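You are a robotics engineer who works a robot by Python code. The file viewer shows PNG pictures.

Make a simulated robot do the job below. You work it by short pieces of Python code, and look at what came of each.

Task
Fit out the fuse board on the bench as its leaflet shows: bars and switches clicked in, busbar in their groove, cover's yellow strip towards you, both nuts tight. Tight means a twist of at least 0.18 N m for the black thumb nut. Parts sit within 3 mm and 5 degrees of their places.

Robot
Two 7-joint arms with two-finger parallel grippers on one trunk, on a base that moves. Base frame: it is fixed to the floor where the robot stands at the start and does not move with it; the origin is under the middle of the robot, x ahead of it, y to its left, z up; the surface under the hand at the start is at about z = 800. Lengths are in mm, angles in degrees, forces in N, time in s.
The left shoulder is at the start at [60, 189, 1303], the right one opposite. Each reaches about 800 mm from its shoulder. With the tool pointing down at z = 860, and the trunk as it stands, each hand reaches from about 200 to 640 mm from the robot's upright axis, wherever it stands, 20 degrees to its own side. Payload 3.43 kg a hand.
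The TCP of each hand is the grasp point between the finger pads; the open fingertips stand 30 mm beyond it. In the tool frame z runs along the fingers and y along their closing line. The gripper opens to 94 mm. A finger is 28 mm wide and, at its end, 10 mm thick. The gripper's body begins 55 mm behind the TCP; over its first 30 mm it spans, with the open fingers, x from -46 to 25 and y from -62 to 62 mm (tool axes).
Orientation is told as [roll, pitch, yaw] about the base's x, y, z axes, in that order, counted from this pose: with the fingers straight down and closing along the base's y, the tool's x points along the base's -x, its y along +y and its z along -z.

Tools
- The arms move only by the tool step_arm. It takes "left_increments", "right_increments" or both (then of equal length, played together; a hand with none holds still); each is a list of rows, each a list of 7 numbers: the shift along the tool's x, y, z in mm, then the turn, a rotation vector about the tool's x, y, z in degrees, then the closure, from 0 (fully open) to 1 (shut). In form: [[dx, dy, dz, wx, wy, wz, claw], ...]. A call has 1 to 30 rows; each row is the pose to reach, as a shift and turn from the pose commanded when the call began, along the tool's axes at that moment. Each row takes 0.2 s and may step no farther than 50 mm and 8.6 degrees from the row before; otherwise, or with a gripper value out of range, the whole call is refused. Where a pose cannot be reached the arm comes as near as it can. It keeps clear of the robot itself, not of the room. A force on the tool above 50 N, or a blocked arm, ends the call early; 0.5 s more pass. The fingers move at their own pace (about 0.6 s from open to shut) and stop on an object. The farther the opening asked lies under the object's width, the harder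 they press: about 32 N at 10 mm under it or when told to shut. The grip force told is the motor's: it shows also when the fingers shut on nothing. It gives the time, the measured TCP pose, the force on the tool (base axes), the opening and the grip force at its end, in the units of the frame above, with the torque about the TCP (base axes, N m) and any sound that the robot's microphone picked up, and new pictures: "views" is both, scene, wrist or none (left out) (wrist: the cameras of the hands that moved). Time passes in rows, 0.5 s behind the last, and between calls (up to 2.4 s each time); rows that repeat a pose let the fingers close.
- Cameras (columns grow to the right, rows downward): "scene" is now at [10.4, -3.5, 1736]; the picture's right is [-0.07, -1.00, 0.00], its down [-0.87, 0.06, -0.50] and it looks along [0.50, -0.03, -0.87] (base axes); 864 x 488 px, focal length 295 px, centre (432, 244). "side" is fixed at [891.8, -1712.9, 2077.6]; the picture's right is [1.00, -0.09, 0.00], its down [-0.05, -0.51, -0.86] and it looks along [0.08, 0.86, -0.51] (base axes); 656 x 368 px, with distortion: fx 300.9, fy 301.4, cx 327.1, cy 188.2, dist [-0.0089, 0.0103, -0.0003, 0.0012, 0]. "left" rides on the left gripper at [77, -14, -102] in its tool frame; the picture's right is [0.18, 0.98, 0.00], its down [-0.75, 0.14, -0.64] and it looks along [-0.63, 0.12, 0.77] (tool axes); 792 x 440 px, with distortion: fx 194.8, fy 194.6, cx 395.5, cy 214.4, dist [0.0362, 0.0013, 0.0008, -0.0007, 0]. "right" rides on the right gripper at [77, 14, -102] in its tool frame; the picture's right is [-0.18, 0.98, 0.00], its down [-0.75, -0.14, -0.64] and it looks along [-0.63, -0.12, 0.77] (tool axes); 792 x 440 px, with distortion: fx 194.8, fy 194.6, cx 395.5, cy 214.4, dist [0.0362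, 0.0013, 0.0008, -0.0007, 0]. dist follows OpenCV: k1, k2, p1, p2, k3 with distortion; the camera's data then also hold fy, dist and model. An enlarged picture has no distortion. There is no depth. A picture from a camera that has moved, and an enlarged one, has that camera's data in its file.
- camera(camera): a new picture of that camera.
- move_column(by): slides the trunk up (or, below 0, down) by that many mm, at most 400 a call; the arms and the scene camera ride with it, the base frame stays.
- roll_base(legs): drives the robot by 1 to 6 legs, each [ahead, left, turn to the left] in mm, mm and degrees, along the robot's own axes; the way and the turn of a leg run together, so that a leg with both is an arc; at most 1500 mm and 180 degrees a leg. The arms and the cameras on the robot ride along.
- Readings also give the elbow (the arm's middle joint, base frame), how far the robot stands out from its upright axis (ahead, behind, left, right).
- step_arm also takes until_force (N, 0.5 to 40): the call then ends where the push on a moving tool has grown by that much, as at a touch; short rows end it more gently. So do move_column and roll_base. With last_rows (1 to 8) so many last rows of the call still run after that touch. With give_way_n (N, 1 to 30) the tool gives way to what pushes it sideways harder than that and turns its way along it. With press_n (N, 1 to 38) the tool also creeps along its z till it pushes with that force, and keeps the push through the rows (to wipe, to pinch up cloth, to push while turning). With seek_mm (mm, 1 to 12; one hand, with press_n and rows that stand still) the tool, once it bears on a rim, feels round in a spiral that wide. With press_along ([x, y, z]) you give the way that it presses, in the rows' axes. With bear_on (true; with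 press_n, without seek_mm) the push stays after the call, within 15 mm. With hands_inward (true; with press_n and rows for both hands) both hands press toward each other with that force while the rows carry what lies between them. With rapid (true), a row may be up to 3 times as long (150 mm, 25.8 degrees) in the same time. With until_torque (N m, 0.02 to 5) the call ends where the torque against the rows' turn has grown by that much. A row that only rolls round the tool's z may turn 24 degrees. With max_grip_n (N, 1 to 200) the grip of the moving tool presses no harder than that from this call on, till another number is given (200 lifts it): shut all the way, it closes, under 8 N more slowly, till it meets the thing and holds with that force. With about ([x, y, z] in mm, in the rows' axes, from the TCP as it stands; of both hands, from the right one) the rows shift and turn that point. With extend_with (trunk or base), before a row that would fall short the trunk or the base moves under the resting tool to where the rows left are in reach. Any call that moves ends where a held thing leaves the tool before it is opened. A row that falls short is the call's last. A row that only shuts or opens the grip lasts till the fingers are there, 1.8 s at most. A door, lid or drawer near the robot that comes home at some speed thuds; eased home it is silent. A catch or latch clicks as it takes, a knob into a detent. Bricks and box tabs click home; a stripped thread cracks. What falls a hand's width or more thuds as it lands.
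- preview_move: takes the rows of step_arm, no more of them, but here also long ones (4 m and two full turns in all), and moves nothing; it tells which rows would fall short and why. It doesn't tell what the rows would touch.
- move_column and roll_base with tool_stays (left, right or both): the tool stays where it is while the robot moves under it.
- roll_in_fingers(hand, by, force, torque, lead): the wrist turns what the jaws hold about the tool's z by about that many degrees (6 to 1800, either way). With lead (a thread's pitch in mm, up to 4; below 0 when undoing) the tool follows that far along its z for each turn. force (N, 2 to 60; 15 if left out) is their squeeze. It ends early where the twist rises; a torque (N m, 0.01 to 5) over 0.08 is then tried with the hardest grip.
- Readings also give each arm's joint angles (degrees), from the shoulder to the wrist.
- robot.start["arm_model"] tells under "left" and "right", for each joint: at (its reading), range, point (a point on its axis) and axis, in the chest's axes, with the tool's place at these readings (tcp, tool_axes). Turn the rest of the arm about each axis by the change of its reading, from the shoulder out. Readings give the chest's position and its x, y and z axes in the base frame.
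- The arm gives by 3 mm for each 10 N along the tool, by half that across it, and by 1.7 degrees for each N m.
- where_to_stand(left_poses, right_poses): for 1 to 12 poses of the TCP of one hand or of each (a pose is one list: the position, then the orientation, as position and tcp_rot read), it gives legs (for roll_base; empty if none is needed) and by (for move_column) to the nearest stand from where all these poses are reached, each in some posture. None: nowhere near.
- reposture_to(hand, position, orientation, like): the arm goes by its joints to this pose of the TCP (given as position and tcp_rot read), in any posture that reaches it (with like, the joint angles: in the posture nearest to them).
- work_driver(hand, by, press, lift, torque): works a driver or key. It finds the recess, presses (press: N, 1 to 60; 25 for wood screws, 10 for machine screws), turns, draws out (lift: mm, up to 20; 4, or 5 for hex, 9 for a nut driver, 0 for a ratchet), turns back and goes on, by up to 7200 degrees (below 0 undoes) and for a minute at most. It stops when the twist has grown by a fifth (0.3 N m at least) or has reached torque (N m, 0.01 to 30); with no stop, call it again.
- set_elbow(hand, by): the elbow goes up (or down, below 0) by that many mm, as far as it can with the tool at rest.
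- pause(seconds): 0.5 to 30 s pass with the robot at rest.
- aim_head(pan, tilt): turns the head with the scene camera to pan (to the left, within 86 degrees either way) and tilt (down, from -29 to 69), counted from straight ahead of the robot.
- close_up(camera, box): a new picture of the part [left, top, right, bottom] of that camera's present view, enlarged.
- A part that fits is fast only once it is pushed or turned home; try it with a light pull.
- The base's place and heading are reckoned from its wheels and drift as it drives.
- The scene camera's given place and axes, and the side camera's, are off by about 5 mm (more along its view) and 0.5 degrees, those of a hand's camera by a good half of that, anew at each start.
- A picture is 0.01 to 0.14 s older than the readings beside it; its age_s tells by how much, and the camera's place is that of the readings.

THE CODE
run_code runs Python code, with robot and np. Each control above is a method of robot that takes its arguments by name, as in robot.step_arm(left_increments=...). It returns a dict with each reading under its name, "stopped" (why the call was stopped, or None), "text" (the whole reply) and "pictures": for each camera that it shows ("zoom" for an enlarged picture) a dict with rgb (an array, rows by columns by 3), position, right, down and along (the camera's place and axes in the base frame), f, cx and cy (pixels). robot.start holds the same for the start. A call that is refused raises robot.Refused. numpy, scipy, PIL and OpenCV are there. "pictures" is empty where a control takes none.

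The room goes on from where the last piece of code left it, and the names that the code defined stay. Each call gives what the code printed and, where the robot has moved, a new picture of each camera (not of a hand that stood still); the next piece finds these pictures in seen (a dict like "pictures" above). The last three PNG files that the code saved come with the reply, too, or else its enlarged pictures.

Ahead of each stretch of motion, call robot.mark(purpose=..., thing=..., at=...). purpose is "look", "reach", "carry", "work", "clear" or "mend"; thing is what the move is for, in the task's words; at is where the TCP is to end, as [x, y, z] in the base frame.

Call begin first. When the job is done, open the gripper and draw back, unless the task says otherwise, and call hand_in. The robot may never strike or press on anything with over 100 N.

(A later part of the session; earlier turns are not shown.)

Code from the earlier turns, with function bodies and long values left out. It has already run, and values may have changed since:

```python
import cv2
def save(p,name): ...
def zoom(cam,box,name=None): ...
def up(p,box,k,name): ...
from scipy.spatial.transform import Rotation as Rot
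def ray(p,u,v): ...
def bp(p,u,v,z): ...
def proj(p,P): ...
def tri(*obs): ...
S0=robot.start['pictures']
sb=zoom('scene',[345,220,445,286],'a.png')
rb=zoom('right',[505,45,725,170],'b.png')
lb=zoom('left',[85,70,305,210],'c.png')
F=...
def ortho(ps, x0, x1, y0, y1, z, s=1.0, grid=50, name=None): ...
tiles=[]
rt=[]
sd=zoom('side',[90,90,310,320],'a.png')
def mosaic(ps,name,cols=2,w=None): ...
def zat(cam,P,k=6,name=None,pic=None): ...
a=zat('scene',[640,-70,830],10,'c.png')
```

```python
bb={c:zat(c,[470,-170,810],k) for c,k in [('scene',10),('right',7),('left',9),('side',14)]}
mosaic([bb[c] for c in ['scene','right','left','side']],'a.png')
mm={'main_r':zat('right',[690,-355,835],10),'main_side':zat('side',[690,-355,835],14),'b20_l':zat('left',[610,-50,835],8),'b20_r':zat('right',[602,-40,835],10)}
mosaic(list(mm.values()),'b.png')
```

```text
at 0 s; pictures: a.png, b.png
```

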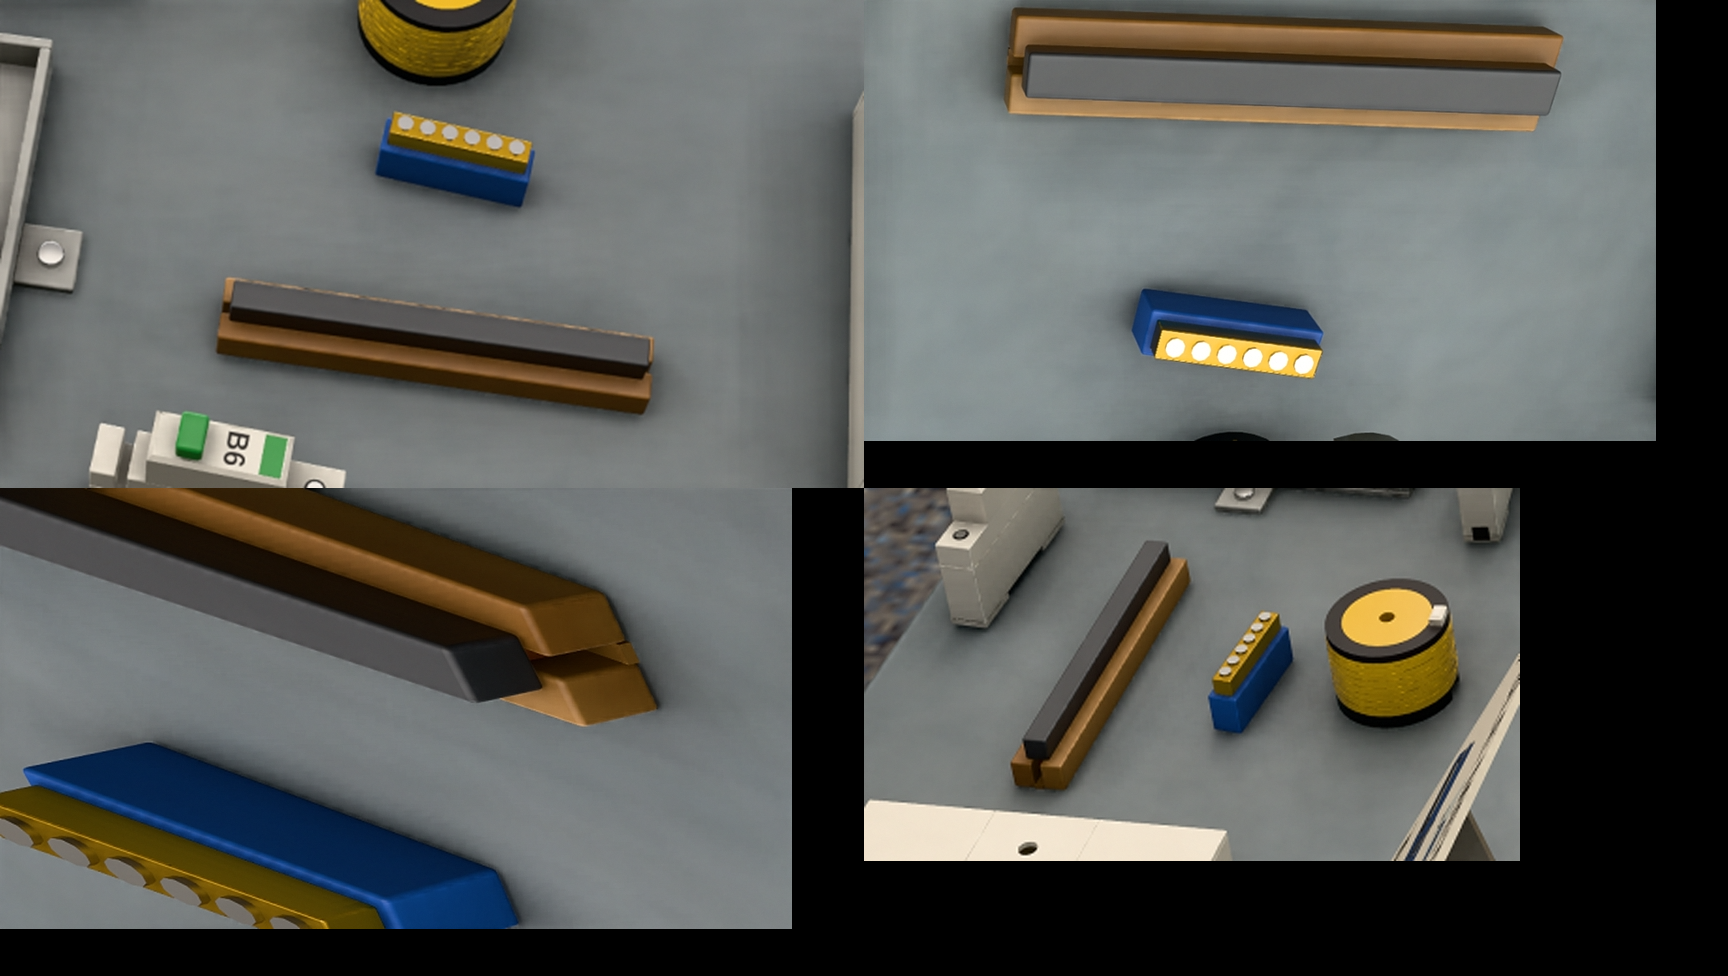

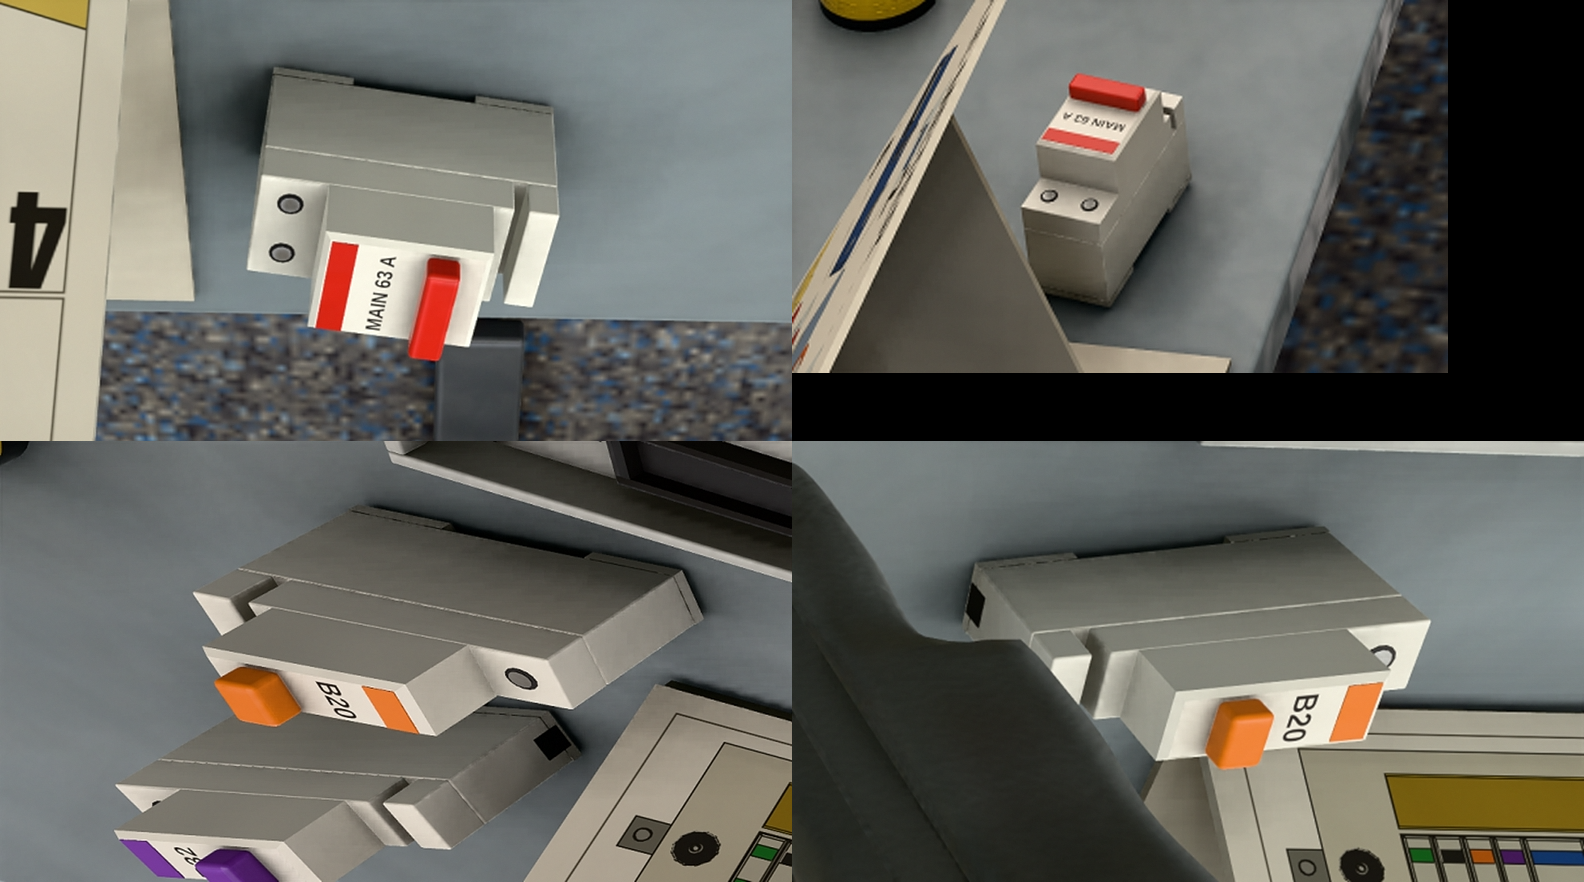

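```python
from scipy.optimize import least_squares
def corr(p,c):
    R=np.stack([p['right'],p['down'],p['along']],1).astype(float)
    U,_,Vt=np.linalg.svd(R);R=U@Vt
    R2=R@Rot.from_rotvec(np.radians(c[3:6])).as_matrix()
    q=dict(p);q['position']=np.array(p['position'])+R@c[:3];q['right'],q['down'],q['along']=R2.T
    return q
def camname(p):
    return min(S0,key=lambda c:np.linalg.norm(S0[c]['position']-p['position']))
L=mm['b20_l'];Rr=mm['b20_r']
F.update({
'b_botFL':[(a,250,393),(L,683,129),(Rr,532,86)],
'b_botFR':[(a,468,396),(L,357,65),(Rr,184,122)],
'b_topFL':[(a,247,326),(L,548,216),(Rr,638,179)],
'b_topFR':[(a,471,328),(L,194,151),(Rr,262,216)],
'b_topBL':[(a,247,286),(L,571,267)],
'n_FL':[(a,296,296),(L,409,244),(Rr,598,229)],
'n_FR':[(a,421,297),(L,204,205),(Rr,383,249)],
'n_BL':[(a,297,257),(L,437,294)],
'n_BR':[(a,421,258),(Rr,365,319)],
'gr_bot':[(a,248,342),(L,583,193),(Rr,608,154)],
'gr1':[(a,436,327),(L,249,161),(Rr,316,212)],
'gr2':[(a,448,327),(L,231,158),(Rr,297,213)],
'rec1':[(a,310,393),(L,592,111),(Rr,433,96)],
'rec2':[(a,408,395),(L,447,82),(Rr,283,111)],
'bus_topFL':[(bb['scene'],231,308),(bb['right'],696,71),(bb['left'],447,163)],
'bus_topBL':[(bb['scene'],236,282),(bb['right'],687,114),(bb['left'],477,214),(bb['side'],303,55)],
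'bus_topBR':[(bb['scene'],649,339),(bb['right'],163,96),(bb['side'],181,253)],
'bus_topFR':[(bb['scene'],647,366),(bb['right'],167,54),(bb['side'],160,251)],
'wood_botFL':[(bb['scene'],217,352),(bb['right'],682,28),(bb['left'],604,106)],
'wood_topFL':[(bb['right'],699,37),(bb['left'],524,117)],
'wood_botFR':[(bb['scene'],644,413),(bb['right'],150,8),(bb['side'],151,296)],
'bl_botFL':[(bb['scene'],376,175),(bb['right'],443,311),(bb['left'],496,382)],
'bl_botFR':[(bb['scene'],521,206),(bb['right'],278,290),(bb['left'],152,255),(bb['side'],350,239)],
'bl_topFL':[(bb['right'],459,333),(bb['left'],384,413)],
'bl_topFR':[(bb['right'],291,311),(bb['left'],24,282)],
'bl_scr1':[(bb['scene'],405.5,123),(bb['right'],440,364.5),(bb['side'],401,129)],
'bl_scr6':[(bb['scene'],517,147.5),(bb['right'],311,348),(bb['side'],361,183)],
'main_scr1':[(mm['main_r'],290,204),(mm['main_side'],257,196)],
'main_scr2':[(mm['main_r'],282,253),(mm['main_side'],297.5,205)],
})
F['FR']=[(sb,655,430),(lb,149,73)]
F['BL']=[(sb,217,67),(rb,467,392)]
cams=['scene','right','left','side']
names=list(F)
X0=np.array([tri(*F[k])[0] for k in names])
sig={'scene':[5,5,7,.5,.5,.5],'side':[5,5,7,.5,.5,.5],'right':[2,2,2,.25,.25,.25],'left':[2,2,2,.25,.25,.25]}
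def res(x):
    C={c:x[6*i:6*i+6] for i,c in enumerate(cams)};X=x[24:].reshape(-1,3);r=[];cache={}
    for k,P in zip(names,X):
        for p,u,v in F[k]:
            if id(p) not in cache: cache[id(p)]=corr(p,C[camname(p)])
            r+=list((proj(cache[id(p)],P)[0]-[u,v])/1.0)
    for c in cams: r+=list(C[c]/sig[c])
    return np.array(r)
s=least_squares(res,np.r_[np.zeros(24),X0.ravel()],loss='soft_l1',f_scale=2)
C0={c:s.x[6*i:6*i+6] for i,c in enumerate(cams)};print(C0)
X=dict(zip(names,s.x[24:].reshape(-1,3)));i=0
for k in names:
    n=2*len(F[k]);print(k,X[k],np.round(np.abs(s.fun[i:i+n]).max(),1));i+=n
```

```text
{'scene': array([-3.14,  2.67, -1.52,  0.05, -0.04, -0.1 ]), 'right': array([ 0.92, -0.41, -0.43,  0.1 ,  0.03,  0.35]), 'left': array([-1.27,  0.3 ,  0.15,  0.01, -0.04, -0.46]), 'side': array([ 1.86,  1.32, -3.35, -0.  ,  0.05, -0.03])}
s1 [518.88 156.45 810.96] 0.5
s2 [510.74 120.21 811.06] 0.6
s3 [504.58  93.06 811.08] 0.3
s4 [500.52  74.95 811.28] 0.6
s5 [496.26  56.81 811.51] 0.3
s6 [492.08  38.89 811.55] 0.3
studL [529.27 203.83 885.98] 1.4
studR [484.09   1.04 886.62] 1.2
BL [609.9  204.74 820.61] 0.7
BR [556.46 -36.63 819.96] 0.2
FR [401.87  -2.95 818.48] 0.8
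FL [456.8  240.38 819.61] 1.5
scrR [476.52 -31.48 806.57] 0.3
b_botFL [593.89   6.01 801.59] 0.4
b_botFR [587.46 -75.65 802.27] 1.0
b_topFL [593.79   5.81 847.85] 1.2
b_topFR [587.64 -75.35 848.3 ] 1.0
b_topBL [610.4    4.78 848.82] 0.1
n_FL [592.83 -12.19 866.55] 1.1
n_FR [589.04 -57.13 866.87] 1.2
n_BL [609.83 -13.78 866.79] 0.4
n_BR [606.26 -58.27 867.35] 0.5
gr_bot [593.91   5.58 836.18] 1.0
gr1 [588.91 -63.35 848.06] 1.6
gr2 [588.58 -67.46 848.  ] 0.9
rec1 [591.98 -17.04 801.97] 1.5
rec2 [588.59 -52.75 802.84] 1.1
bus_topFL [442.23 -91.4  825.66] 2.1
bus_topBL [452.04 -93.19 825.7 ] 1.7
bus_topBR [ 420.9  -232.84  825.68] 0.3
bus_topFR [ 411.12 -230.59  825.47] 0.4
wood_botFL [436.67 -86.77 800.81] 0.8
wood_topFL [436.31 -87.12 813.64] 1.3
wood_botFR [ 403.77 -232.37  801.65] 0.8
bl_botFL [ 503.74 -151.12  800.51] 0.7
bl_botFR [ 487.34 -201.68  800.73] 1.7
bl_topFL [ 503.8  -151.15  820.14] 0.1
bl_topFR [ 487.24 -201.17  820.26] 0.6
bl_scr1 [ 508.22 -159.28  830.13] 0.2
bl_scr6 [ 495.62 -197.33  830.6 ] 0.2
main_scr1 [ 665.71 -377.53  849.55] 0.1
main_scr2 [ 683.06 -384.31  849.49] 0.1
at 0 s; pictures: none, as the robot has not moved
```

```python
TH=-12.65
def Rz(d): return Rot.from_euler('z',d,degrees=True).as_matrix()
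def B(P): return Rz(-TH)@np.array(P,float)     # world -> bench
def W(P): return Rz(TH)@np.array(P,float)
for k in ['s1','s2','s3','s6','studL','studR','BL','BR','FR','FL','bl_scr1','bl_scr6','main_scr1','main_scr2','bus_topFL','bus_topBR']: print(k,B(X[k]))
jobs={'right':{'blue':([528,-64,851],-95),'N':([535,254,855],-90),'main':([747,-195,870],-99),'mainup':([747,-195,960],-99),'mainP':([472,265,880],0),
 'b32':([682,45,880],18),'b32P':([472,195,888],90),'b20':([596,92,880],8),'b6':([384,1,880],0),'b6up':([384,1,970],0),'bus':([456,-130,845],90),'busP':([441,125,886],90),
 'cover':([560,-337,880],90),'coverP':([525,210,905],90),'nutA':([664,-188,833],0),'nutB':([393,-595,833],0),'studL':([472,314,905],0)},
 'left':{'green':([429,762,851],90),'PE':([535,166,855],90),'rcd':([433,583,880],70),'b16':([489,770,880],0),'b16P':([472,160,888],90),'b6':([384,1,880],0)}}
def test(u0,w0):
    out=[]
    for h,J in jobs.items():
        for k,(P,psi) in J.items():
            q=[P[0]-u0+3.9,P[1]-w0,P[2],0,0,psi]
            r=robot.where_to_stand(**{h+'_poses':[q]})
            if r.get('legs') or r.get('by'): out.append((h,k,r.get('legs'),r.get('by')))
    return out,r
for st in [(190,140),(190,100)]:
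    o,r=test(*st);print(st,o)
print(r['text'])
```

```text
s1 [472.03 266.29 810.96]
s2 [472.01 229.14 811.06]
s3 [471.96 201.3  811.08]
s6 [471.62 145.71 811.55]
studL [471.78 314.79 885.98]
studR [472.12 107.03 886.62]
BL [550.26 333.33 820.61]
BR [550.98  86.12 819.96]
FR [392.76  85.13 818.48]
FL [393.07 334.59 819.61]
bl_scr1 [530.77 -44.11 830.13]
bl_scr6 [526.81 -84.01 830.6 ]
main_scr1 [ 732.22 -222.58  849.55]
main_scr2 [ 750.64 -225.4   849.49]
bus_topFL [451.51   7.67 825.66]
bus_topBR [ 461.67 -135.01  825.68]
(190, 140) [('right', 'N', [], -100.0), ('right', 'main', [[75.0, 0.0, 0.0]], -100.0), ('right', 'mainup', [[75.0, 0.0, 0.0]], 0.0), ('right', 'b32', [], -100.0), ('right', 'nutA', [], -100.0), ('right', 'nutB', [[0.0, -150.0, 0.0]], -100.0), ('left', 'green', [[0.0, 75.0, 0.0]], 0.0), ('left', 'b16', [[75.0, 75.0, 0.0]], 0.0)]
(190, 100) [('right', 'N', [], -100.0), ('right', 'main', [[75.0, 0.0, 0.0]], -100.0), ('right', 'mainup', [[75.0, 0.0, 0.0]], 0.0), ('right', 'b32', [], -100.0), ('right', 'nutA', [], -100.0), ('right', 'nutB', [[0.0, -150.0, 0.0]], 0.0), ('right', 'studL', [], -100.0), ('left', 'green', [[0.0, 75.0, 0.0]], -100.0), ('left', 'b16', [[0.0, 150.0, 0.0]], 0.0)]
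legs: []
by: 0.0
at 0 s; pictures: scene, side
```

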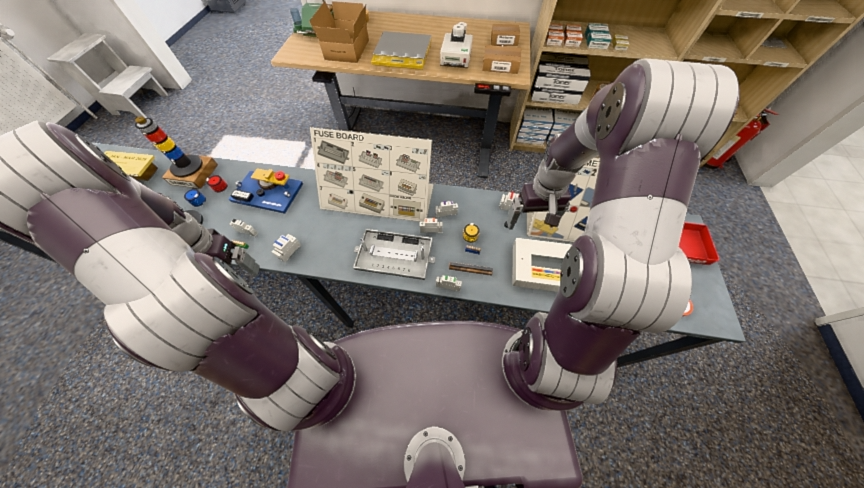

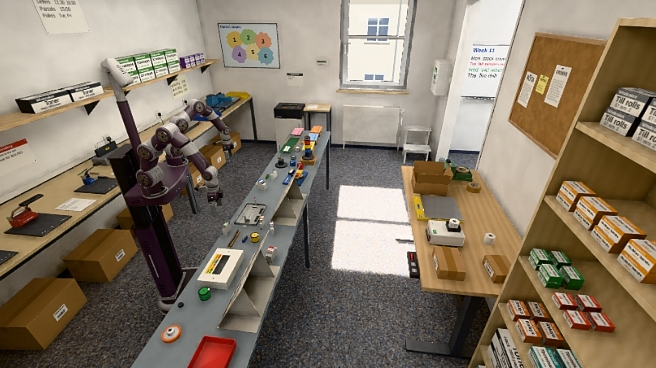

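```python
R0=np.diag([-1.,1,-1])
def Rtool(rpy): return Rot.from_euler('xyz',rpy,degrees=True).as_matrix()@R0
def rpy_of(R): return Rot.from_matrix(R@R0).as_euler('xyz',degrees=True)
def rowto(P0,R0_,P,R,c): 
    return list(map(float,np.r_[R0_.T@(np.array(P)-P0),np.degrees(Rot.from_matrix(R0_.T@R).as_rotvec()),c]))
st=robot.start
P0=np.array(st['right_position']);Rr0=Rtool(st['right_tcp_rot'])
def prev(P,psi):
    r=robot.preview_move(right_increments=[rowto(P0,Rr0,P,Rtool([0,0,psi]),0)])
    return r['text']
print(prev([349,114,855],-90))
for z in [870,970]:
  for d in [480,500,520,540,560]:
    print(z,d,prev([60+d*0.96,-189-d*0.28,z],-99).replace('\n',' | '))
```

```text
every row is in reach
870 480 every row is in reach
870 500 every row is in reach
870 520 every row is in reach
870 540 every row is in reach
870 560 right hand would fall short: row 1 (row 1: joint 6 at its end (1 is at the shoulder); short by 13.0 mm and 4.0 degrees; the last pose is in reach with the trunk moved by -50.0 mm; with extend_with the robot looks for a place from which the rows are in reach)
970 480 every row is in reach
970 500 every row is in reach
970 520 every row is in reach
970 540 every row is in reach
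970 560 every row is in reach
at 0 s; pictures: scene, side
```

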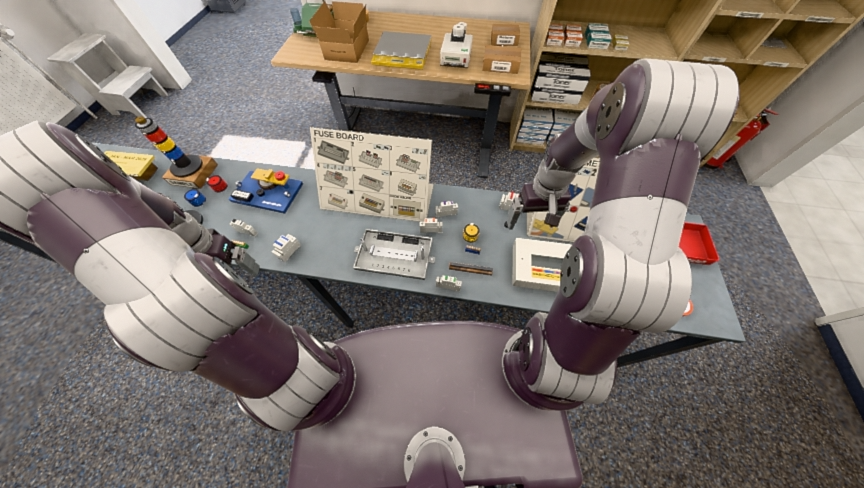

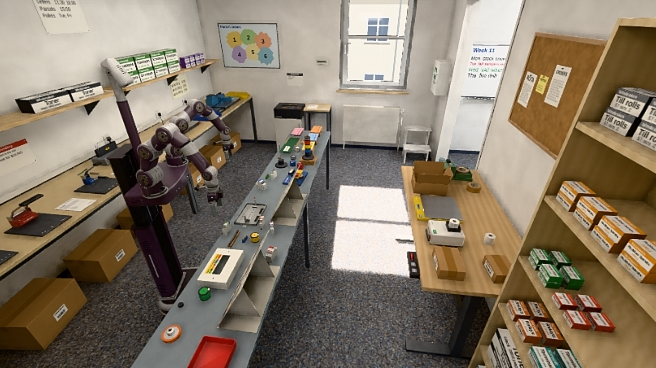

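```python
def test2(u0,w0):
    for h,J in jobs.items():
        P0=np.array(st[h+'_position']);Rr0=Rtool(st[h+'_tcp_rot'])
        for k,(P,psi) in J.items():
            q=np.array([P[0]-u0+3.9,P[1]-w0,P[2]])
            rows=[rowto(P0,Rr0,q+[0,0,dz],Rtool([0,0,psi]),0) for dz in ([0] if 'up' in k else [90,0])]
            t=robot.preview_move(**{h+'_increments':rows})['text']
            if 'every' not in t: print(h,k,t)
for s_ in [(195,145),(185,145)]:
    print(s_);test2(*s_)
```

```text
(195, 145)
right b6 right hand would fall short: row 1, 2 (row 1: the arm would meet the robot's body; short by 105.0 mm and 0.0 degrees; another posture of the arm reaches the last pose; with extend_with the robot looks for a place from which the rows are in reach)
right b6up right hand would fall short: row 1 (row 1: the arm would meet the robot's body; short by 105.0 mm and 0.0 degrees; the last pose is in reach with the trunk moved by 100.0 mm; with extend_with the robot looks for a place from which the rows are in reach)
right nutB right hand would fall short: row 1, 2 (row 1: joint 6 at its end (1 is at the shoulder); short by 10.0 mm and 0.0 degrees; no clear posture reaches the last pose from here; it does with the base 0.0 mm ahead and -100.0 to the left; with extend_with the robot looks for a place from which the rows are in reach)
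left b6 left hand would fall short: row 1, 2 (row 1: the arm would meet the robot's body; short by 337.0 mm and 0.0 degrees; no clear posture reaches the last pose from here; it does with the base -71.0 mm ahead and 71.0 to the left; it does with the tool turned by [-11.0, 11.0, 0.0] degrees about the base axes; with extend_with the robot looks for a place from which the rows are in reach)
(185, 145)
right b6 right hand would fall short: row 1, 2 (row 1: the arm would meet the robot's body; short by 93.0 mm and 0.0 degrees; another posture of the arm reaches the last pose; with extend_with the robot looks for a place from which the rows are in reach)
right b6up right hand would fall short: row 1 (row 1: the arm would meet the robot's body; short by 93.0 mm and 0.0 degrees; another posture of the arm reaches the last pose; with extend_with the robot looks for a place from which the rows are in reach)
right nutB right hand would fall short: row 1, 2 (row 1: joint 6 at its end (1 is at the shoulder); short by 14.0 mm and 0.0 degrees; no clear posture reaches the last pose from here; it does with the base 0.0 mm ahead and -100.0 to the left; with extend_with the robot looks for a place from which the rows are in reach)
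left b6 left hand would fall short: row 1, 2 (row 1: the arm would meet the robot's body; short by 312.0 mm and 0.0 degrees; another posture of the arm reaches the last pose; with extend_with the robot looks for a place from which the rows are in reach)
at 0 s; pictures: scene, side
```

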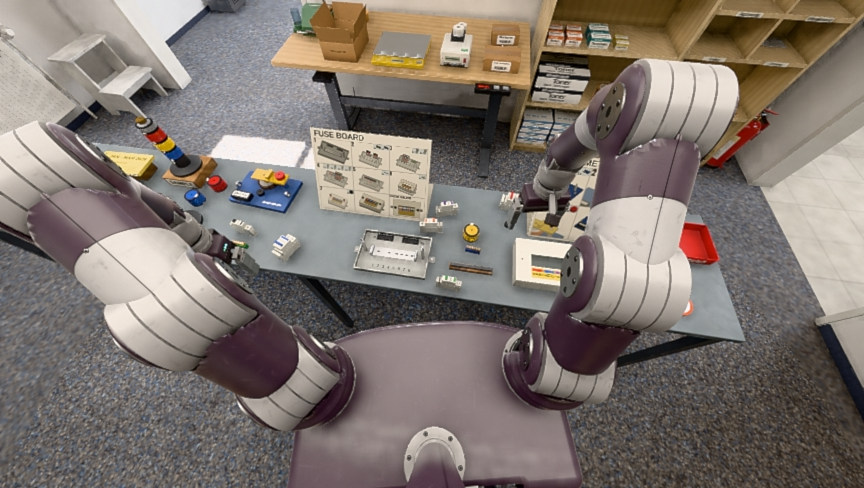

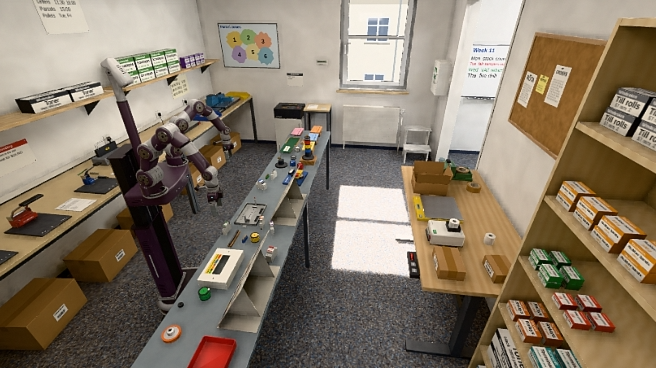

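```python
robot.mark(purpose='reach',thing='blue bar',at=W([591,-139,1137]).round().tolist())
r=robot.roll_base(legs=[[197.5,116.5,-12.55]])
print(r['text'])
```

```text
time_s: 2.3
left_position: [638.9, 467.2, 1112.9]
left_tcp_rot: [-0.1, 0.2, -12.8]
left_force: [-0.2, 1.4, -0.6]
left_torque: [0.01, -0.02, 0.02]
left_opening: 94.1
left_gripper_force: 0.1
left_joint angles: [45.0, 26.1, 20.6, 101.1, 0.0, 32.2, -45.0]
left_elbow: [491.8, 373.3, 1528.2]
right_position: [548.5, -266.9, 1137.4]
right_tcp_rot: [-0.1, 0.0, -12.8]
right_force: [-0.4, -0.4, 1.0]
right_torque: [0.02, 0.01, 0.0]
right_opening: 94.0
right_gripper_force: 0.0
right_joint angles: [14.3, 18.7, 21.6, 106.7, -0.1, 33.0, -14.2]
right_elbow: [390.4, -186.6, 1551.3]
trunk travel left (down, up): [-875.0, 115.0]
robot x, y, heading: [211.7, 92.0, -12.8]
stands out: [458.0, 251.0, 522.0, 338.0]
chest position: [214.9, 93.8, 1302.2]
chest axes: [[0.9752, -0.2215, -0.0018], [0.2215, 0.9752, -0.0008], [0.002, 0.0004, 1.0]]
head pan, tilt: [-3.7, 60.2]
at 2 s; pictures: scene, right, left, side
```

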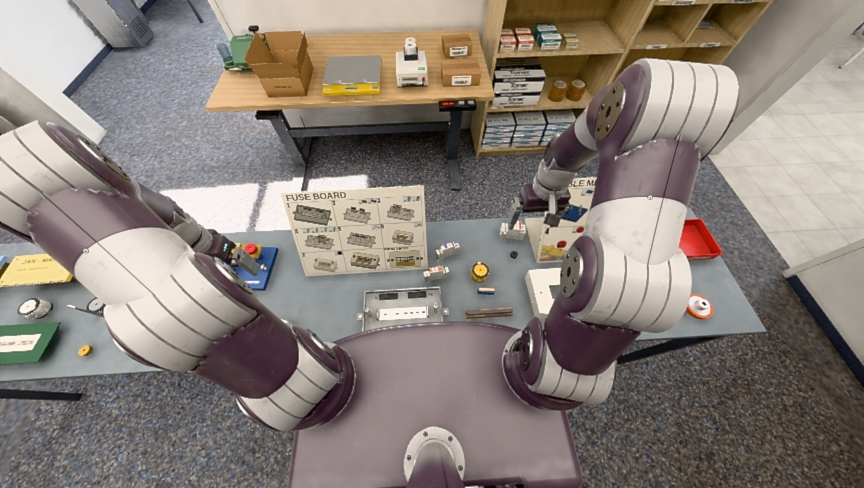

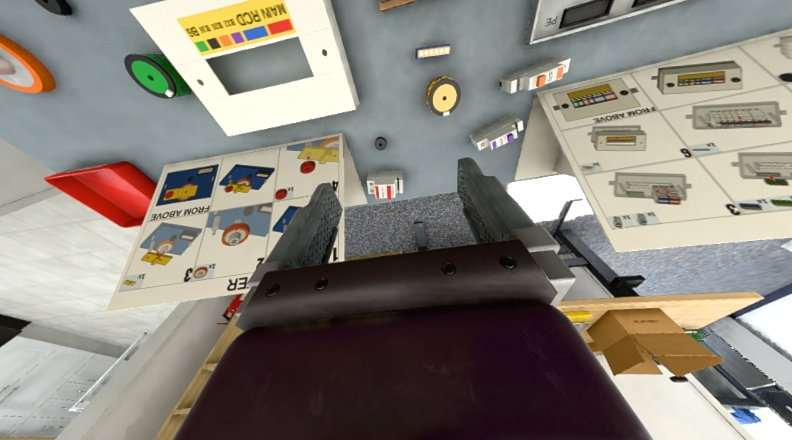

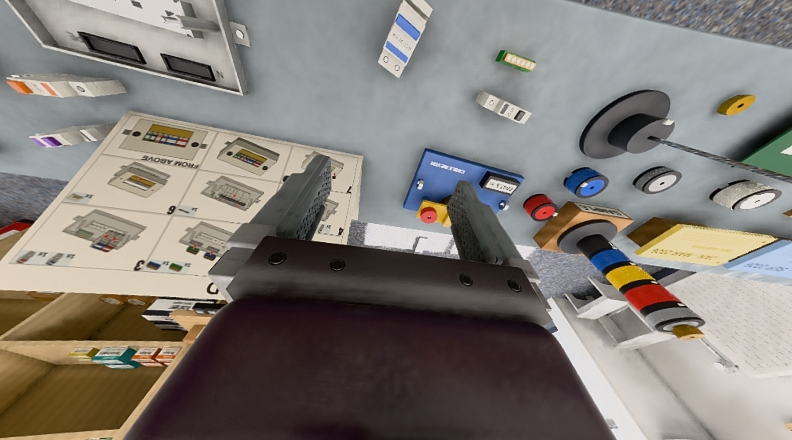

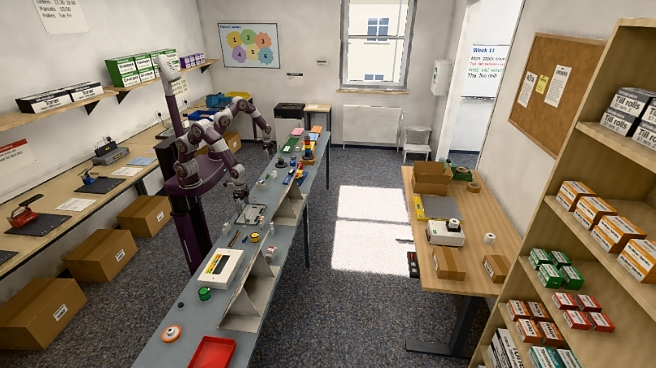

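```python
def full(cam):
    r=robot.camera(camera=cam);p=r['pictures'][cam];p['cam']=cam;return p
def zat(cam,P,k=6,name=None,pic=None):
    p=pic or full(cam)
    h,w=p['rgb'].shape[:2]; u,v=proj(p,P)[0]; a=w/k/2;b=h/k/2
    u=min(max(u,a),w-a);v=min(max(v,b),h-b)
    q=zoom(cam,[int(round(u-a)),int(round(v-b)),int(round(u+a)),int(round(v+b))],name);q['cam']=cam;return q
P1={}
for nm,cam,P,k in [('blue_r','right',[529,-64,815],7),('blue_s','scene',[529,-64,815],8),('hold_r','right',[535,200,810],6),('hold_l','left',[535,210,810],4.5),('hold_s','scene',[500,210,810],8),
   ('green_l','left',[429,770,815],7),('b16_l','left',[489,775,835],7),('rcd_l','left',[433,583,835],4.5),('main_r','right',[746,-192,835],7),('main_s','scene',[720,-192,835],8),
   ('b20_r','right',[596,92,835],7),('b32_r','right',[682,45,835],7),('b20_l','left',[596,92,835],5),('b32_l','left',[682,45,835],6),('b2032_s','scene',[640,70,835],8)]:
    P1[nm]=zat(cam,W(P),k)
print(robot.camera(camera='right').keys())
mosaic([P1[k] for k in ['blue_r','hold_s','hold_r','hold_l']],'a.png')
mosaic([P1[k] for k in ['green_l','b16_l','rcd_l','main_r']],'b.png')
```

```text
dict_keys(['stopped', 'text', 'taken', 'pictures'])
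at 2 s; pictures: a.png, b.png
```

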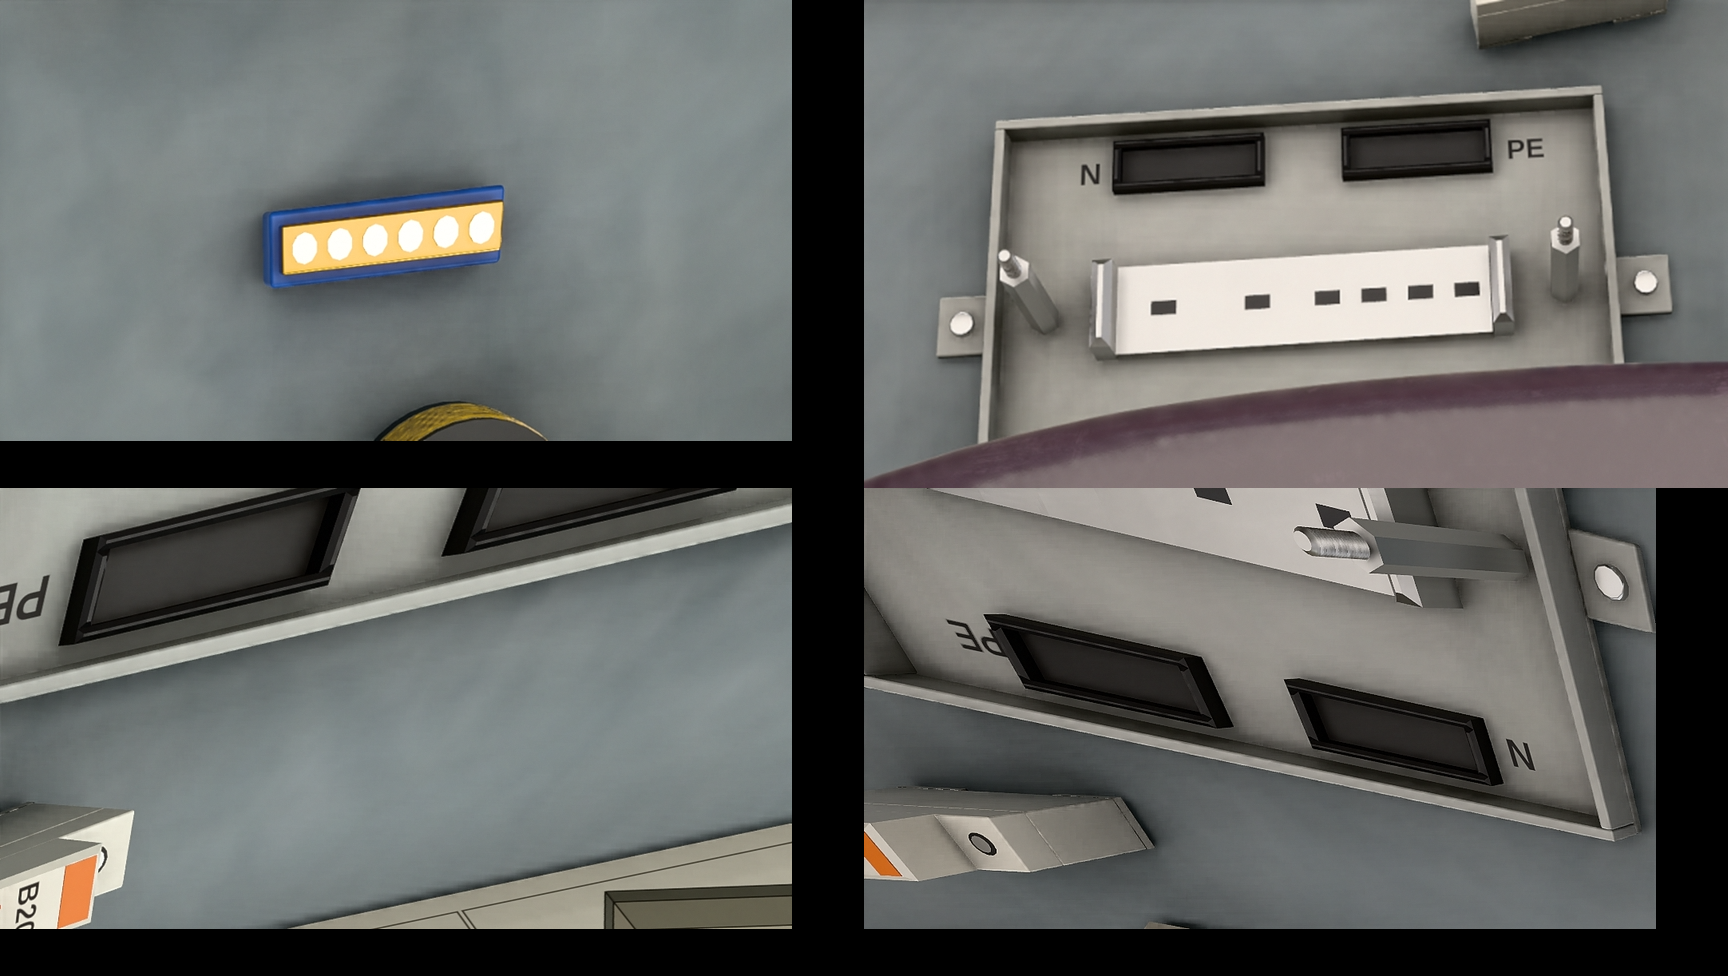

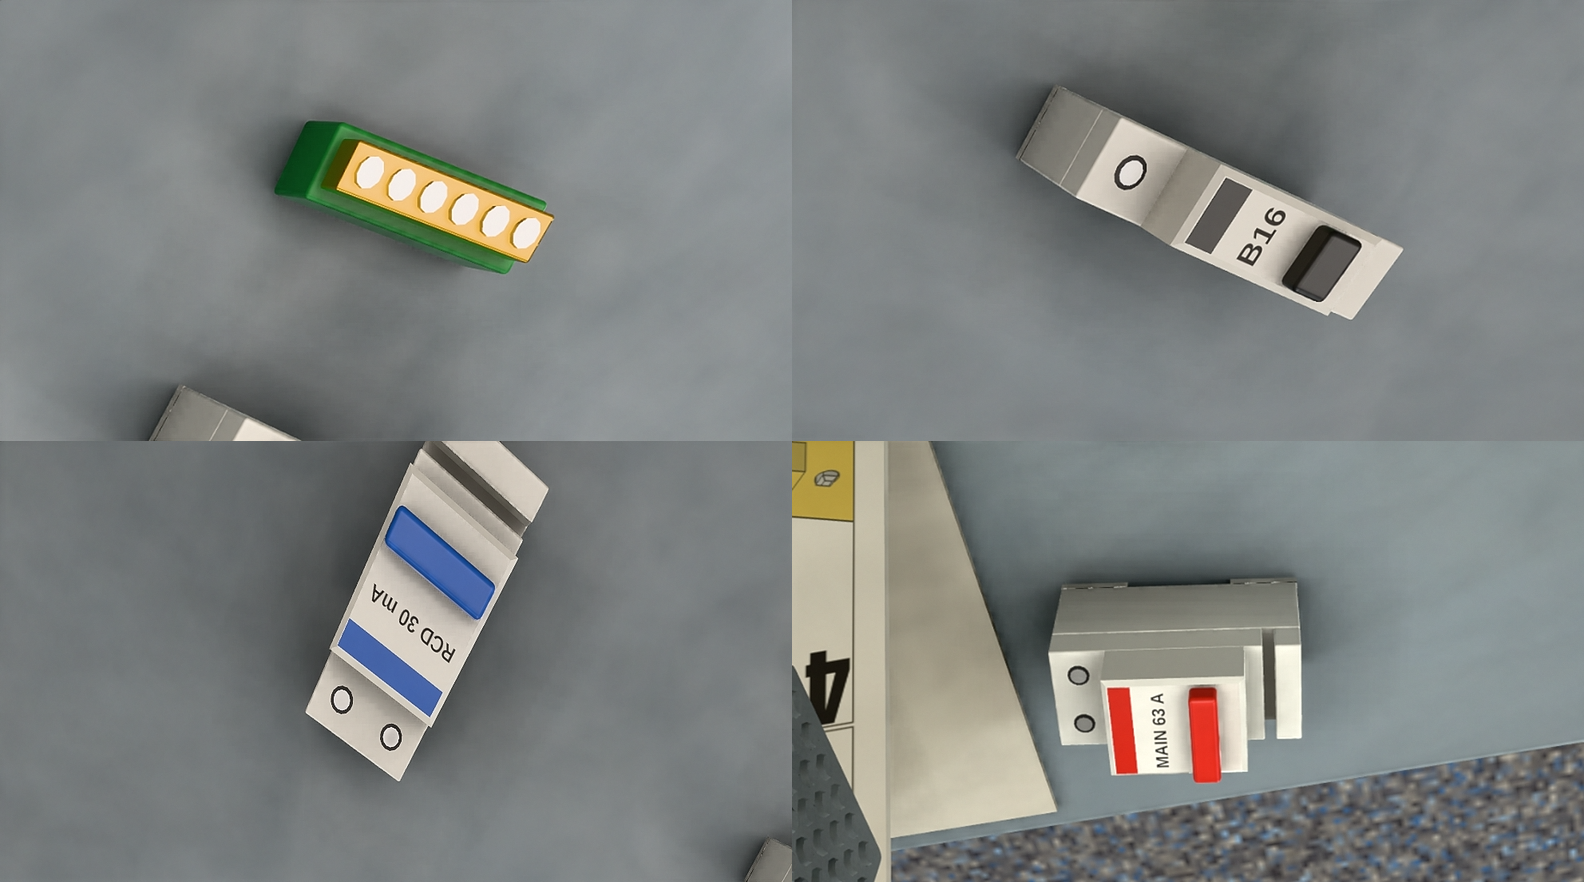

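```python
from scipy import ndimage as ndi
D=dict(bl=41.,bh=46.,nl=22.5,nh=65.,g1=28.4,g2=32.6,gz=34.,rc=17.85,rz=3.,w1=8.75,w2=17.9,st1=14.,st2=21.,stm=1.,
       al=26.5,aw=6.6,ah=19.5,cl=24.3,cw=4.1,ch=28.,
       ou=79.,ow=124.5,oh=18.5,wt=3.,ru=17.5,rh=10.,fz=3.,hu=60.,hw=45.,hl=30.,hd=10.,hh=10.,sl=4.8,su=3.,
       y1=55.4,y2=18.3,y3=-9.6,y4=-28.1,y5=-46.7,y6=-65.2,es=74.5)
def rect(x0,x1,y0,y1,z): 
    c=[(x0,y0,z),(x1,y0,z),(x1,y1,z),(x0,y1,z)];return [(c[i],c[(i+1)%4]) for i in range(4)]
def boxe(x0,x1,y0,y1,z0,z1,bottom=True):
    return rect(x0,x1,y0,y1,z1)+(rect(x0,x1,y0,y1,z0) if bottom else [])+[((x,y,z0),(x,y,z1)) for x in (x0,x1) for y in (y0,y1)]
def m_brk(D,h):
    d=type('d',(),D)
    pr=[(-d.bl,0),(-d.rc,0),(-d.rc,d.rz),(d.rc,d.rz),(d.rc,0),(d.bl,0),(d.bl,d.bh),(d.nl,d.bh),(d.nl,d.nh),(-d.nl,d.nh),(-d.nl,d.bh),(-d.g1,d.bh),(-d.g1,d.gz),(-d.g2,d.gz),(-d.g2,d.bh),(-d.bl,d.bh)]
    E=[]
    for i,(x,z) in enumerate(pr):
        x2,z2=pr[(i+1)%len(pr)]
        E+=[((x,h,z),(x2,h,z2)),((x,-h,z),(x2,-h,z2)),((x,-h,z),(x,h,z))]
    E+=rect(d.st1,d.st2,-h+d.stm,h-d.stm,d.nh+.1)
    Bx=[(-d.bl,d.bl,-h,h,d.rz,d.gz),(-d.g1,d.bl,-h,h,d.gz-1,d.bh),(-d.bl,-d.g2,-h,h,d.gz-1,d.bh),(-d.nl,d.nl,-h,h,d.bh-1,d.nh),(-d.bl,-d.rc,-h,h,0,d.rz+1),(d.rc,d.bl,-h,h,0,d.rz+1),(-15,-4,-h+1,h-1,d.nh,d.nh+8)]
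    return np.array(E,float),np.array(Bx,float)
def m_bar(D):
    d=type('d',(),D)
    b=[(-d.aw,d.aw,-d.al,d.al,0,d.ah),(-d.cw,d.cw,-d.cl,d.cl,d.ah,d.ch)]
    return np.array(boxe(*b[0])+boxe(*b[1]),float),np.array(b+[(-3,3,-23,23,d.ch,d.ch+1.5)],float)
def m_board(D):
    d=type('d',(),D)
    E=rect(-d.ou,d.ou,-d.ow,d.ow,d.oh)+rect(-d.ou+d.wt,d.ou-d.wt,-d.ow+d.wt,d.ow-d.wt,d.oh)
    E+=[((s*d.ru,-d.es+2,d.rh),(s*d.ru,d.es-2,d.rh)) for s in (1,-1)]
    for k in range(1,7): E+=rect(-d.su,d.su,D['y%d'%k]-d.sl,D['y%d'%k]+d.sl,d.rh+.1)
    Bx=[(-d.ou,-d.ou+d.wt,-d.ow,d.ow,0,d.oh),(d.ou-d.wt,d.ou,-d.ow,d.ow,0,d.oh),(-d.ou,d.ou,-d.ow,-d.ow+d.wt,0,d.oh),(-d.ou,d.ou,d.ow-d.wt,d.ow,0,d.oh)]
    for s in (1,-1):
        b=(d.hu-d.hd,d.hu+d.hd,s*d.hw-d.hl,s*d.hw+d.hl,d.fz,d.hh);E+=boxe(*b);Bx.append(b)
        Bx+=[(-18,18,s*78-4,s*78+4,0,25),(-6,6,s*104-6,s*104+6,0,70),(-3,3,s*104-3,s*104+3,0,86)]
    return np.array(E,float),np.array(Bx,float)
MOD={'b1':lambda D:m_brk(D,D['w1']),'b2':lambda D:m_brk(D,D['w2']),'bar':m_bar,'board':m_board}
def T6(q): return Rot.from_euler('xyz',q[3:6],degrees=True).as_matrix(),np.array(q[:3],float)
def hidden(Pw,cam,occ):
    h=np.zeros(len(Pw),bool)
    for (R,t),Bx in occ:
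        P=(Pw-t)@R;c=(cam-t)@R;d=c-P;d/=np.linalg.norm(d,axis=1)[:,None];d[np.abs(d)<1e-9]=1e-9
        for b in Bx:
            lo=b[0::2]+.03;hi=b[1::2]-.03;t1=(lo-P)/d;t2=(hi-P)/d
            tn=np.minimum(t1,t2).max(1);tf=np.maximum(t1,t2).min(1);h|=(tf>tn)&(tf>0)
    return h
def visedges(p,kind,q,occ=()):
    E,Bx=MOD[kind](D);R,t=T6(q);Ew=E@R.T+t;H,Wd=p['rgb'].shape[:2];n=40
    ts=np.linspace(0.06,0.94,n);P=(Ew[:,0,None]*(1-ts[:,None])+Ew[:,1,None]*ts[:,None]).reshape(-1,3)
    uv=proj(p,P);ok=~hidden(P,p['position'],[((R,t),Bx)]+list(occ))&(uv[:,0]>6)&(uv[:,0]<Wd-7)&(uv[:,1]>6)&(uv[:,1]<H-7)&((P-p['position'])@p['along']>10)
    uv=uv.reshape(-1,n,2);ok=ok.reshape(-1,n)
    return [(i,uv[i][ok[i]]) for i in range(len(E)) if ok[i].sum()>=6 and np.linalg.norm(uv[i][ok[i]][0]-uv[i][ok[i]][-1])>8]
def grads(p):
    if '_g' not in p:
        im=cv2.GaussianBlur(np.sqrt(p['rgb'].astype(np.float32)*255+1500),(0,0),0.9)
        p['_g']=(cv2.Sobel(im,-1,1,0)/8,cv2.Sobel(im,-1,0,1)/8)
    return p['_g']
def detect(raw,p,kind,q,Rpx=4,occ=(),thr=2.0,sep=3.5):
    gx,gy=grads(raw);out=[];V=visedges(p,kind,q,occ)
    for i,uv in V:
        t=uv[-1]-uv[0];Ln=np.linalg.norm(t);t/=Ln;nn=np.array([-t[1],t[0]])
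        near=1e9
        for j,w in V:
            if j==i: continue
            t2=w[-1]-w[0];t2/=np.linalg.norm(t2)
            if abs(t@t2)<0.97: continue
            s=(w-uv[0])@t;m=(s>0)&(s<Ln)
            if m.sum()>1 and np.ptp(s[m])>0.4*Ln: near=min(near,np.abs((w[m]-uv[0])@nn).mean())
        if near<sep: continue
        Rr_=min(Rpx,max(near/2,2))
        offs=np.arange(-Rr_,Rr_+.01,0.25);Q=(uv[:,None]+offs[None,:,None]*nn).astype(np.float32)
        G=cv2.remap(gx,Q[...,0],Q[...,1],cv2.INTER_CUBIC)*nn[0]+cv2.remap(gy,Q[...,0],Q[...,1],cv2.INTER_CUBIC)*nn[1]
        G=np.linalg.norm(G,axis=2)/1.732
        s=((uv-uv[0])@t)/Ln;m=len(offs);A,Bq=np.meshgrid(np.arange(m),np.arange(m),indexing='ij')
        idx=np.rint(A[...,None]*(1-s)+Bq[...,None]*s).astype(int)
        Sc=(np.sqrt(G[np.arange(len(s)),idx]).mean(-1))**2
        Sc[np.abs(A-Bq)*0.25>0.5+0.03*Ln]=0
        ia,ib=np.unravel_index(Sc.argmax(),Sc.shape)
        if Sc[ia,ib]<thr or min(ia,ib)==0 or max(ia,ib)==m-1: continue
        out.append((i,uv[0]+offs[ia]*nn,uv[-1]+offs[ib]*nn,min(1,Sc[ia,ib]/8)*min(1,np.sqrt(Ln/60))))
    return out
def edgeres(p,E,q,det):
    if not det: return np.zeros(0)
    R,t=T6(q);e=E[[d[0] for d in det]]@R.T+t-p['position']
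    n=np.cross(e[:,0],e[:,1]);n=np.stack([n@p['right'],n@p['down'],n@p['along']],1);n/=np.linalg.norm(n[:,:2],axis=1)[:,None]
    w=np.array([d[3] for d in det]);r=[]
    for k in (1,2):
        m=np.array([d[k] for d in det]);r.append(w*(n[:,0]*(m[:,0]-p['cx'])+n[:,1]*(m[:,1]-p['cy'])*p['f']/p.get('fy',p['f'])+n[:,2]*p['f']))
    return np.concatenate(r)
def coarse(raw,p,kind,q,rng=6,step=.5,yaws=(-3,-2,-1,0,1,2,3),occ=()):
    gx,gy=grads(raw);best=(-1,None)
    for dy in yaws:
        q1=np.array(q,float);q1[5]+=dy;V=visedges(p,kind,q1,occ)
        if not V: continue
        E,_=MOD[kind](D);R,t=T6(q1);Ew=E@R.T+t
        P=[];N=[];Wt=[]
        for i,uv in V:
            tt=uv[-1]-uv[0];Ln=np.linalg.norm(tt);tt/=Ln
            ts=np.linspace(0.06,0.94,40);PP=Ew[i,0]*(1-ts[:,None])+Ew[i,1]*ts[:,None];U=proj(p,PP)
            sel=[np.argmin(np.linalg.norm(U-x,axis=1)) for x in uv[::4]]
            P+=list(PP[sel]);N+=[[-tt[1],tt[0]]]*len(sel);Wt+=[min(Ln,150)/len(sel)]*len(sel)
        P=np.array(P);N=np.array(N);Wt=np.array(Wt)
        g=np.arange(-rng,rng+.01,step);S=np.array([[x,y,0] for x in g for y in g])
        U=proj(p,(P[None]+S[:,None]).reshape(-1,3)).reshape(len(S),-1,2).astype(np.float32)
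        G=cv2.remap(gx,U[...,0],U[...,1],cv2.INTER_LINEAR)*N[:,0,None]+cv2.remap(gy,U[...,0],U[...,1],cv2.INTER_LINEAR)*N[:,1,None]
        sc=np.sqrt(np.linalg.norm(G,axis=2))@Wt/Wt.sum();k=sc.argmax()
        if sc[k]>best[0]: q2=q1.copy();q2[:3]+=S[k];best=(sc[k],q2)
    return best[1]
def overlay(p,items,occ=(),dets=None):
    im=p['rgb'].copy()
    for kind,q in items:
        for i,uv in visedges(p,kind,q,occ):
            for x in uv[::2]: cv2.circle(im,(int(round(x[0]*16)),int(round(x[1]*16))),10,(255,0,255),-1,cv2.LINE_AA,4)
    for d in dets or []: cv2.line(im,tuple(np.rint(d[1]*16).astype(int).tolist()),tuple(np.rint(d[2]*16).astype(int).tolist()),(0,255,0),1,cv2.LINE_AA,4)
    return im
C={c:C0[c].copy() for c in C0}
def cp(p): 
    grads(p);return corr(p,C[p['cam']])
def fit(pics,kind,q,free=(0,1,5),occ=(),co=True,Rs=(6,4,3),show=None,pc=None,**kw):
    if isinstance(pics,dict): pics=[pics]
    ps=pc or [cp(p) for p in pics];q=np.array(q,float);free=list(free);E,_=MOD[kind](D)
    if co: q=coarse(pics[0],ps[0],kind,q,occ=occ,**kw)
    for Rp in Rs:
        dets=[detect(r_,p,kind,q,Rp,occ) for r_,p in zip(pics,ps)];q0=q.copy()
        def f(x):
            qq=q0.copy();qq[free]+=x;return np.concatenate([edgeres(p,E,qq,d) for p,d in zip(ps,dets)]+[x/5])
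        s=least_squares(f,np.zeros(len(free)),loss='cauchy',f_scale=1.0,diff_step=None);q[free]+=s.x
    if show is not None: show+=[overlay(p,[(kind,q)],occ) for p in ps]
    return q,(sum(map(len,dets)),round(float(np.median(np.abs(s.fun))),2))
def Q(u,w,z,psi): return np.r_[W([u,w,z]),0,0,psi+TH]
def Bq(q): 
    R,t=T6(q);return np.r_[B(t),Rot.from_matrix(Rz(-TH)@R).as_euler('xyz',degrees=True)]
ZB=801.
OB={'board':('board',Q(472,210.9,ZB,0)),'blue':('bar',Q(528.8,-64,ZB,-5.7)),'green':('bar',Q(429,770,ZB,-7)),'main':('b2',Q(746.3,-192.6,ZB,-98.7)),'rcd':('b2',Q(433,583,ZB,-20)),
    'b20':('b1',Q(593,95,ZB,98)),'b32':('b1',Q(680,45,ZB,-72)),'b16':('b1',Q(487,775,ZB,-99))}
sh=[]
for k,n in [('blue','blue_r'),('board','hold_s'),('board','hold_l'),('board','hold_r'),('green','green_l'),('b16','b16_l'),('rcd','rcd_l'),('main','main_r'),('b20','b20_r'),('b32','b32_r'),('b20','b20_l'),('b20','b2032_s')]:
    q,i=fit(P1[n],OB[k][0],OB[k][1],show=sh,rng=10,yaws=range(-5,6) if k!='board' else (-.5,0,.5));print(k,n,Bq(q),i)
mosaic(sh[:4],'a.png');mosaic(sh[4:8],'b.png');mosaic(sh[8:],'c.png')
```

```text
blue blue_r [532.21 -64.64 801.     0.     0.    -5.77] (4, 0.25)
board hold_s [475.47 210.62 801.     0.     0.    -0.25] (37, 0.32)
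board hold_l [475.59 208.36 801.     0.     0.    -0.18] (20, 0.62)
board hold_r [477.42 207.53 801.     0.     0.    -0.23] (8, 0.32)
green green_l [425.24 767.8  801.     0.     0.    -4.99] (12, 0.29)
b16 b16_l [485.31 776.55 801.     0.     0.   -98.92] (10, 0.1)
rcd rcd_l [430.64 586.9  801.     0.     0.   -20.59] (18, 0.31)
main main_r [ 749.99 -194.17  801.      0.      0.    -99.33] (21, 0.71)
b20 b20_r [596.77  97.02 801.     0.     0.    98.18] (30, 0.36)
b32 b32_r [681.51  50.01 801.     0.     0.   -71.7 ] (28, 0.32)
b20 b20_l [596.55  91.02 801.     0.     0.    97.9 ] (18, 0.26)
b20 b2032_s [596.2   95.82 801.     0.     0.    98.1 ] (21, 0.26)
at 2 s; pictures: a.png, b.png, c.png
```

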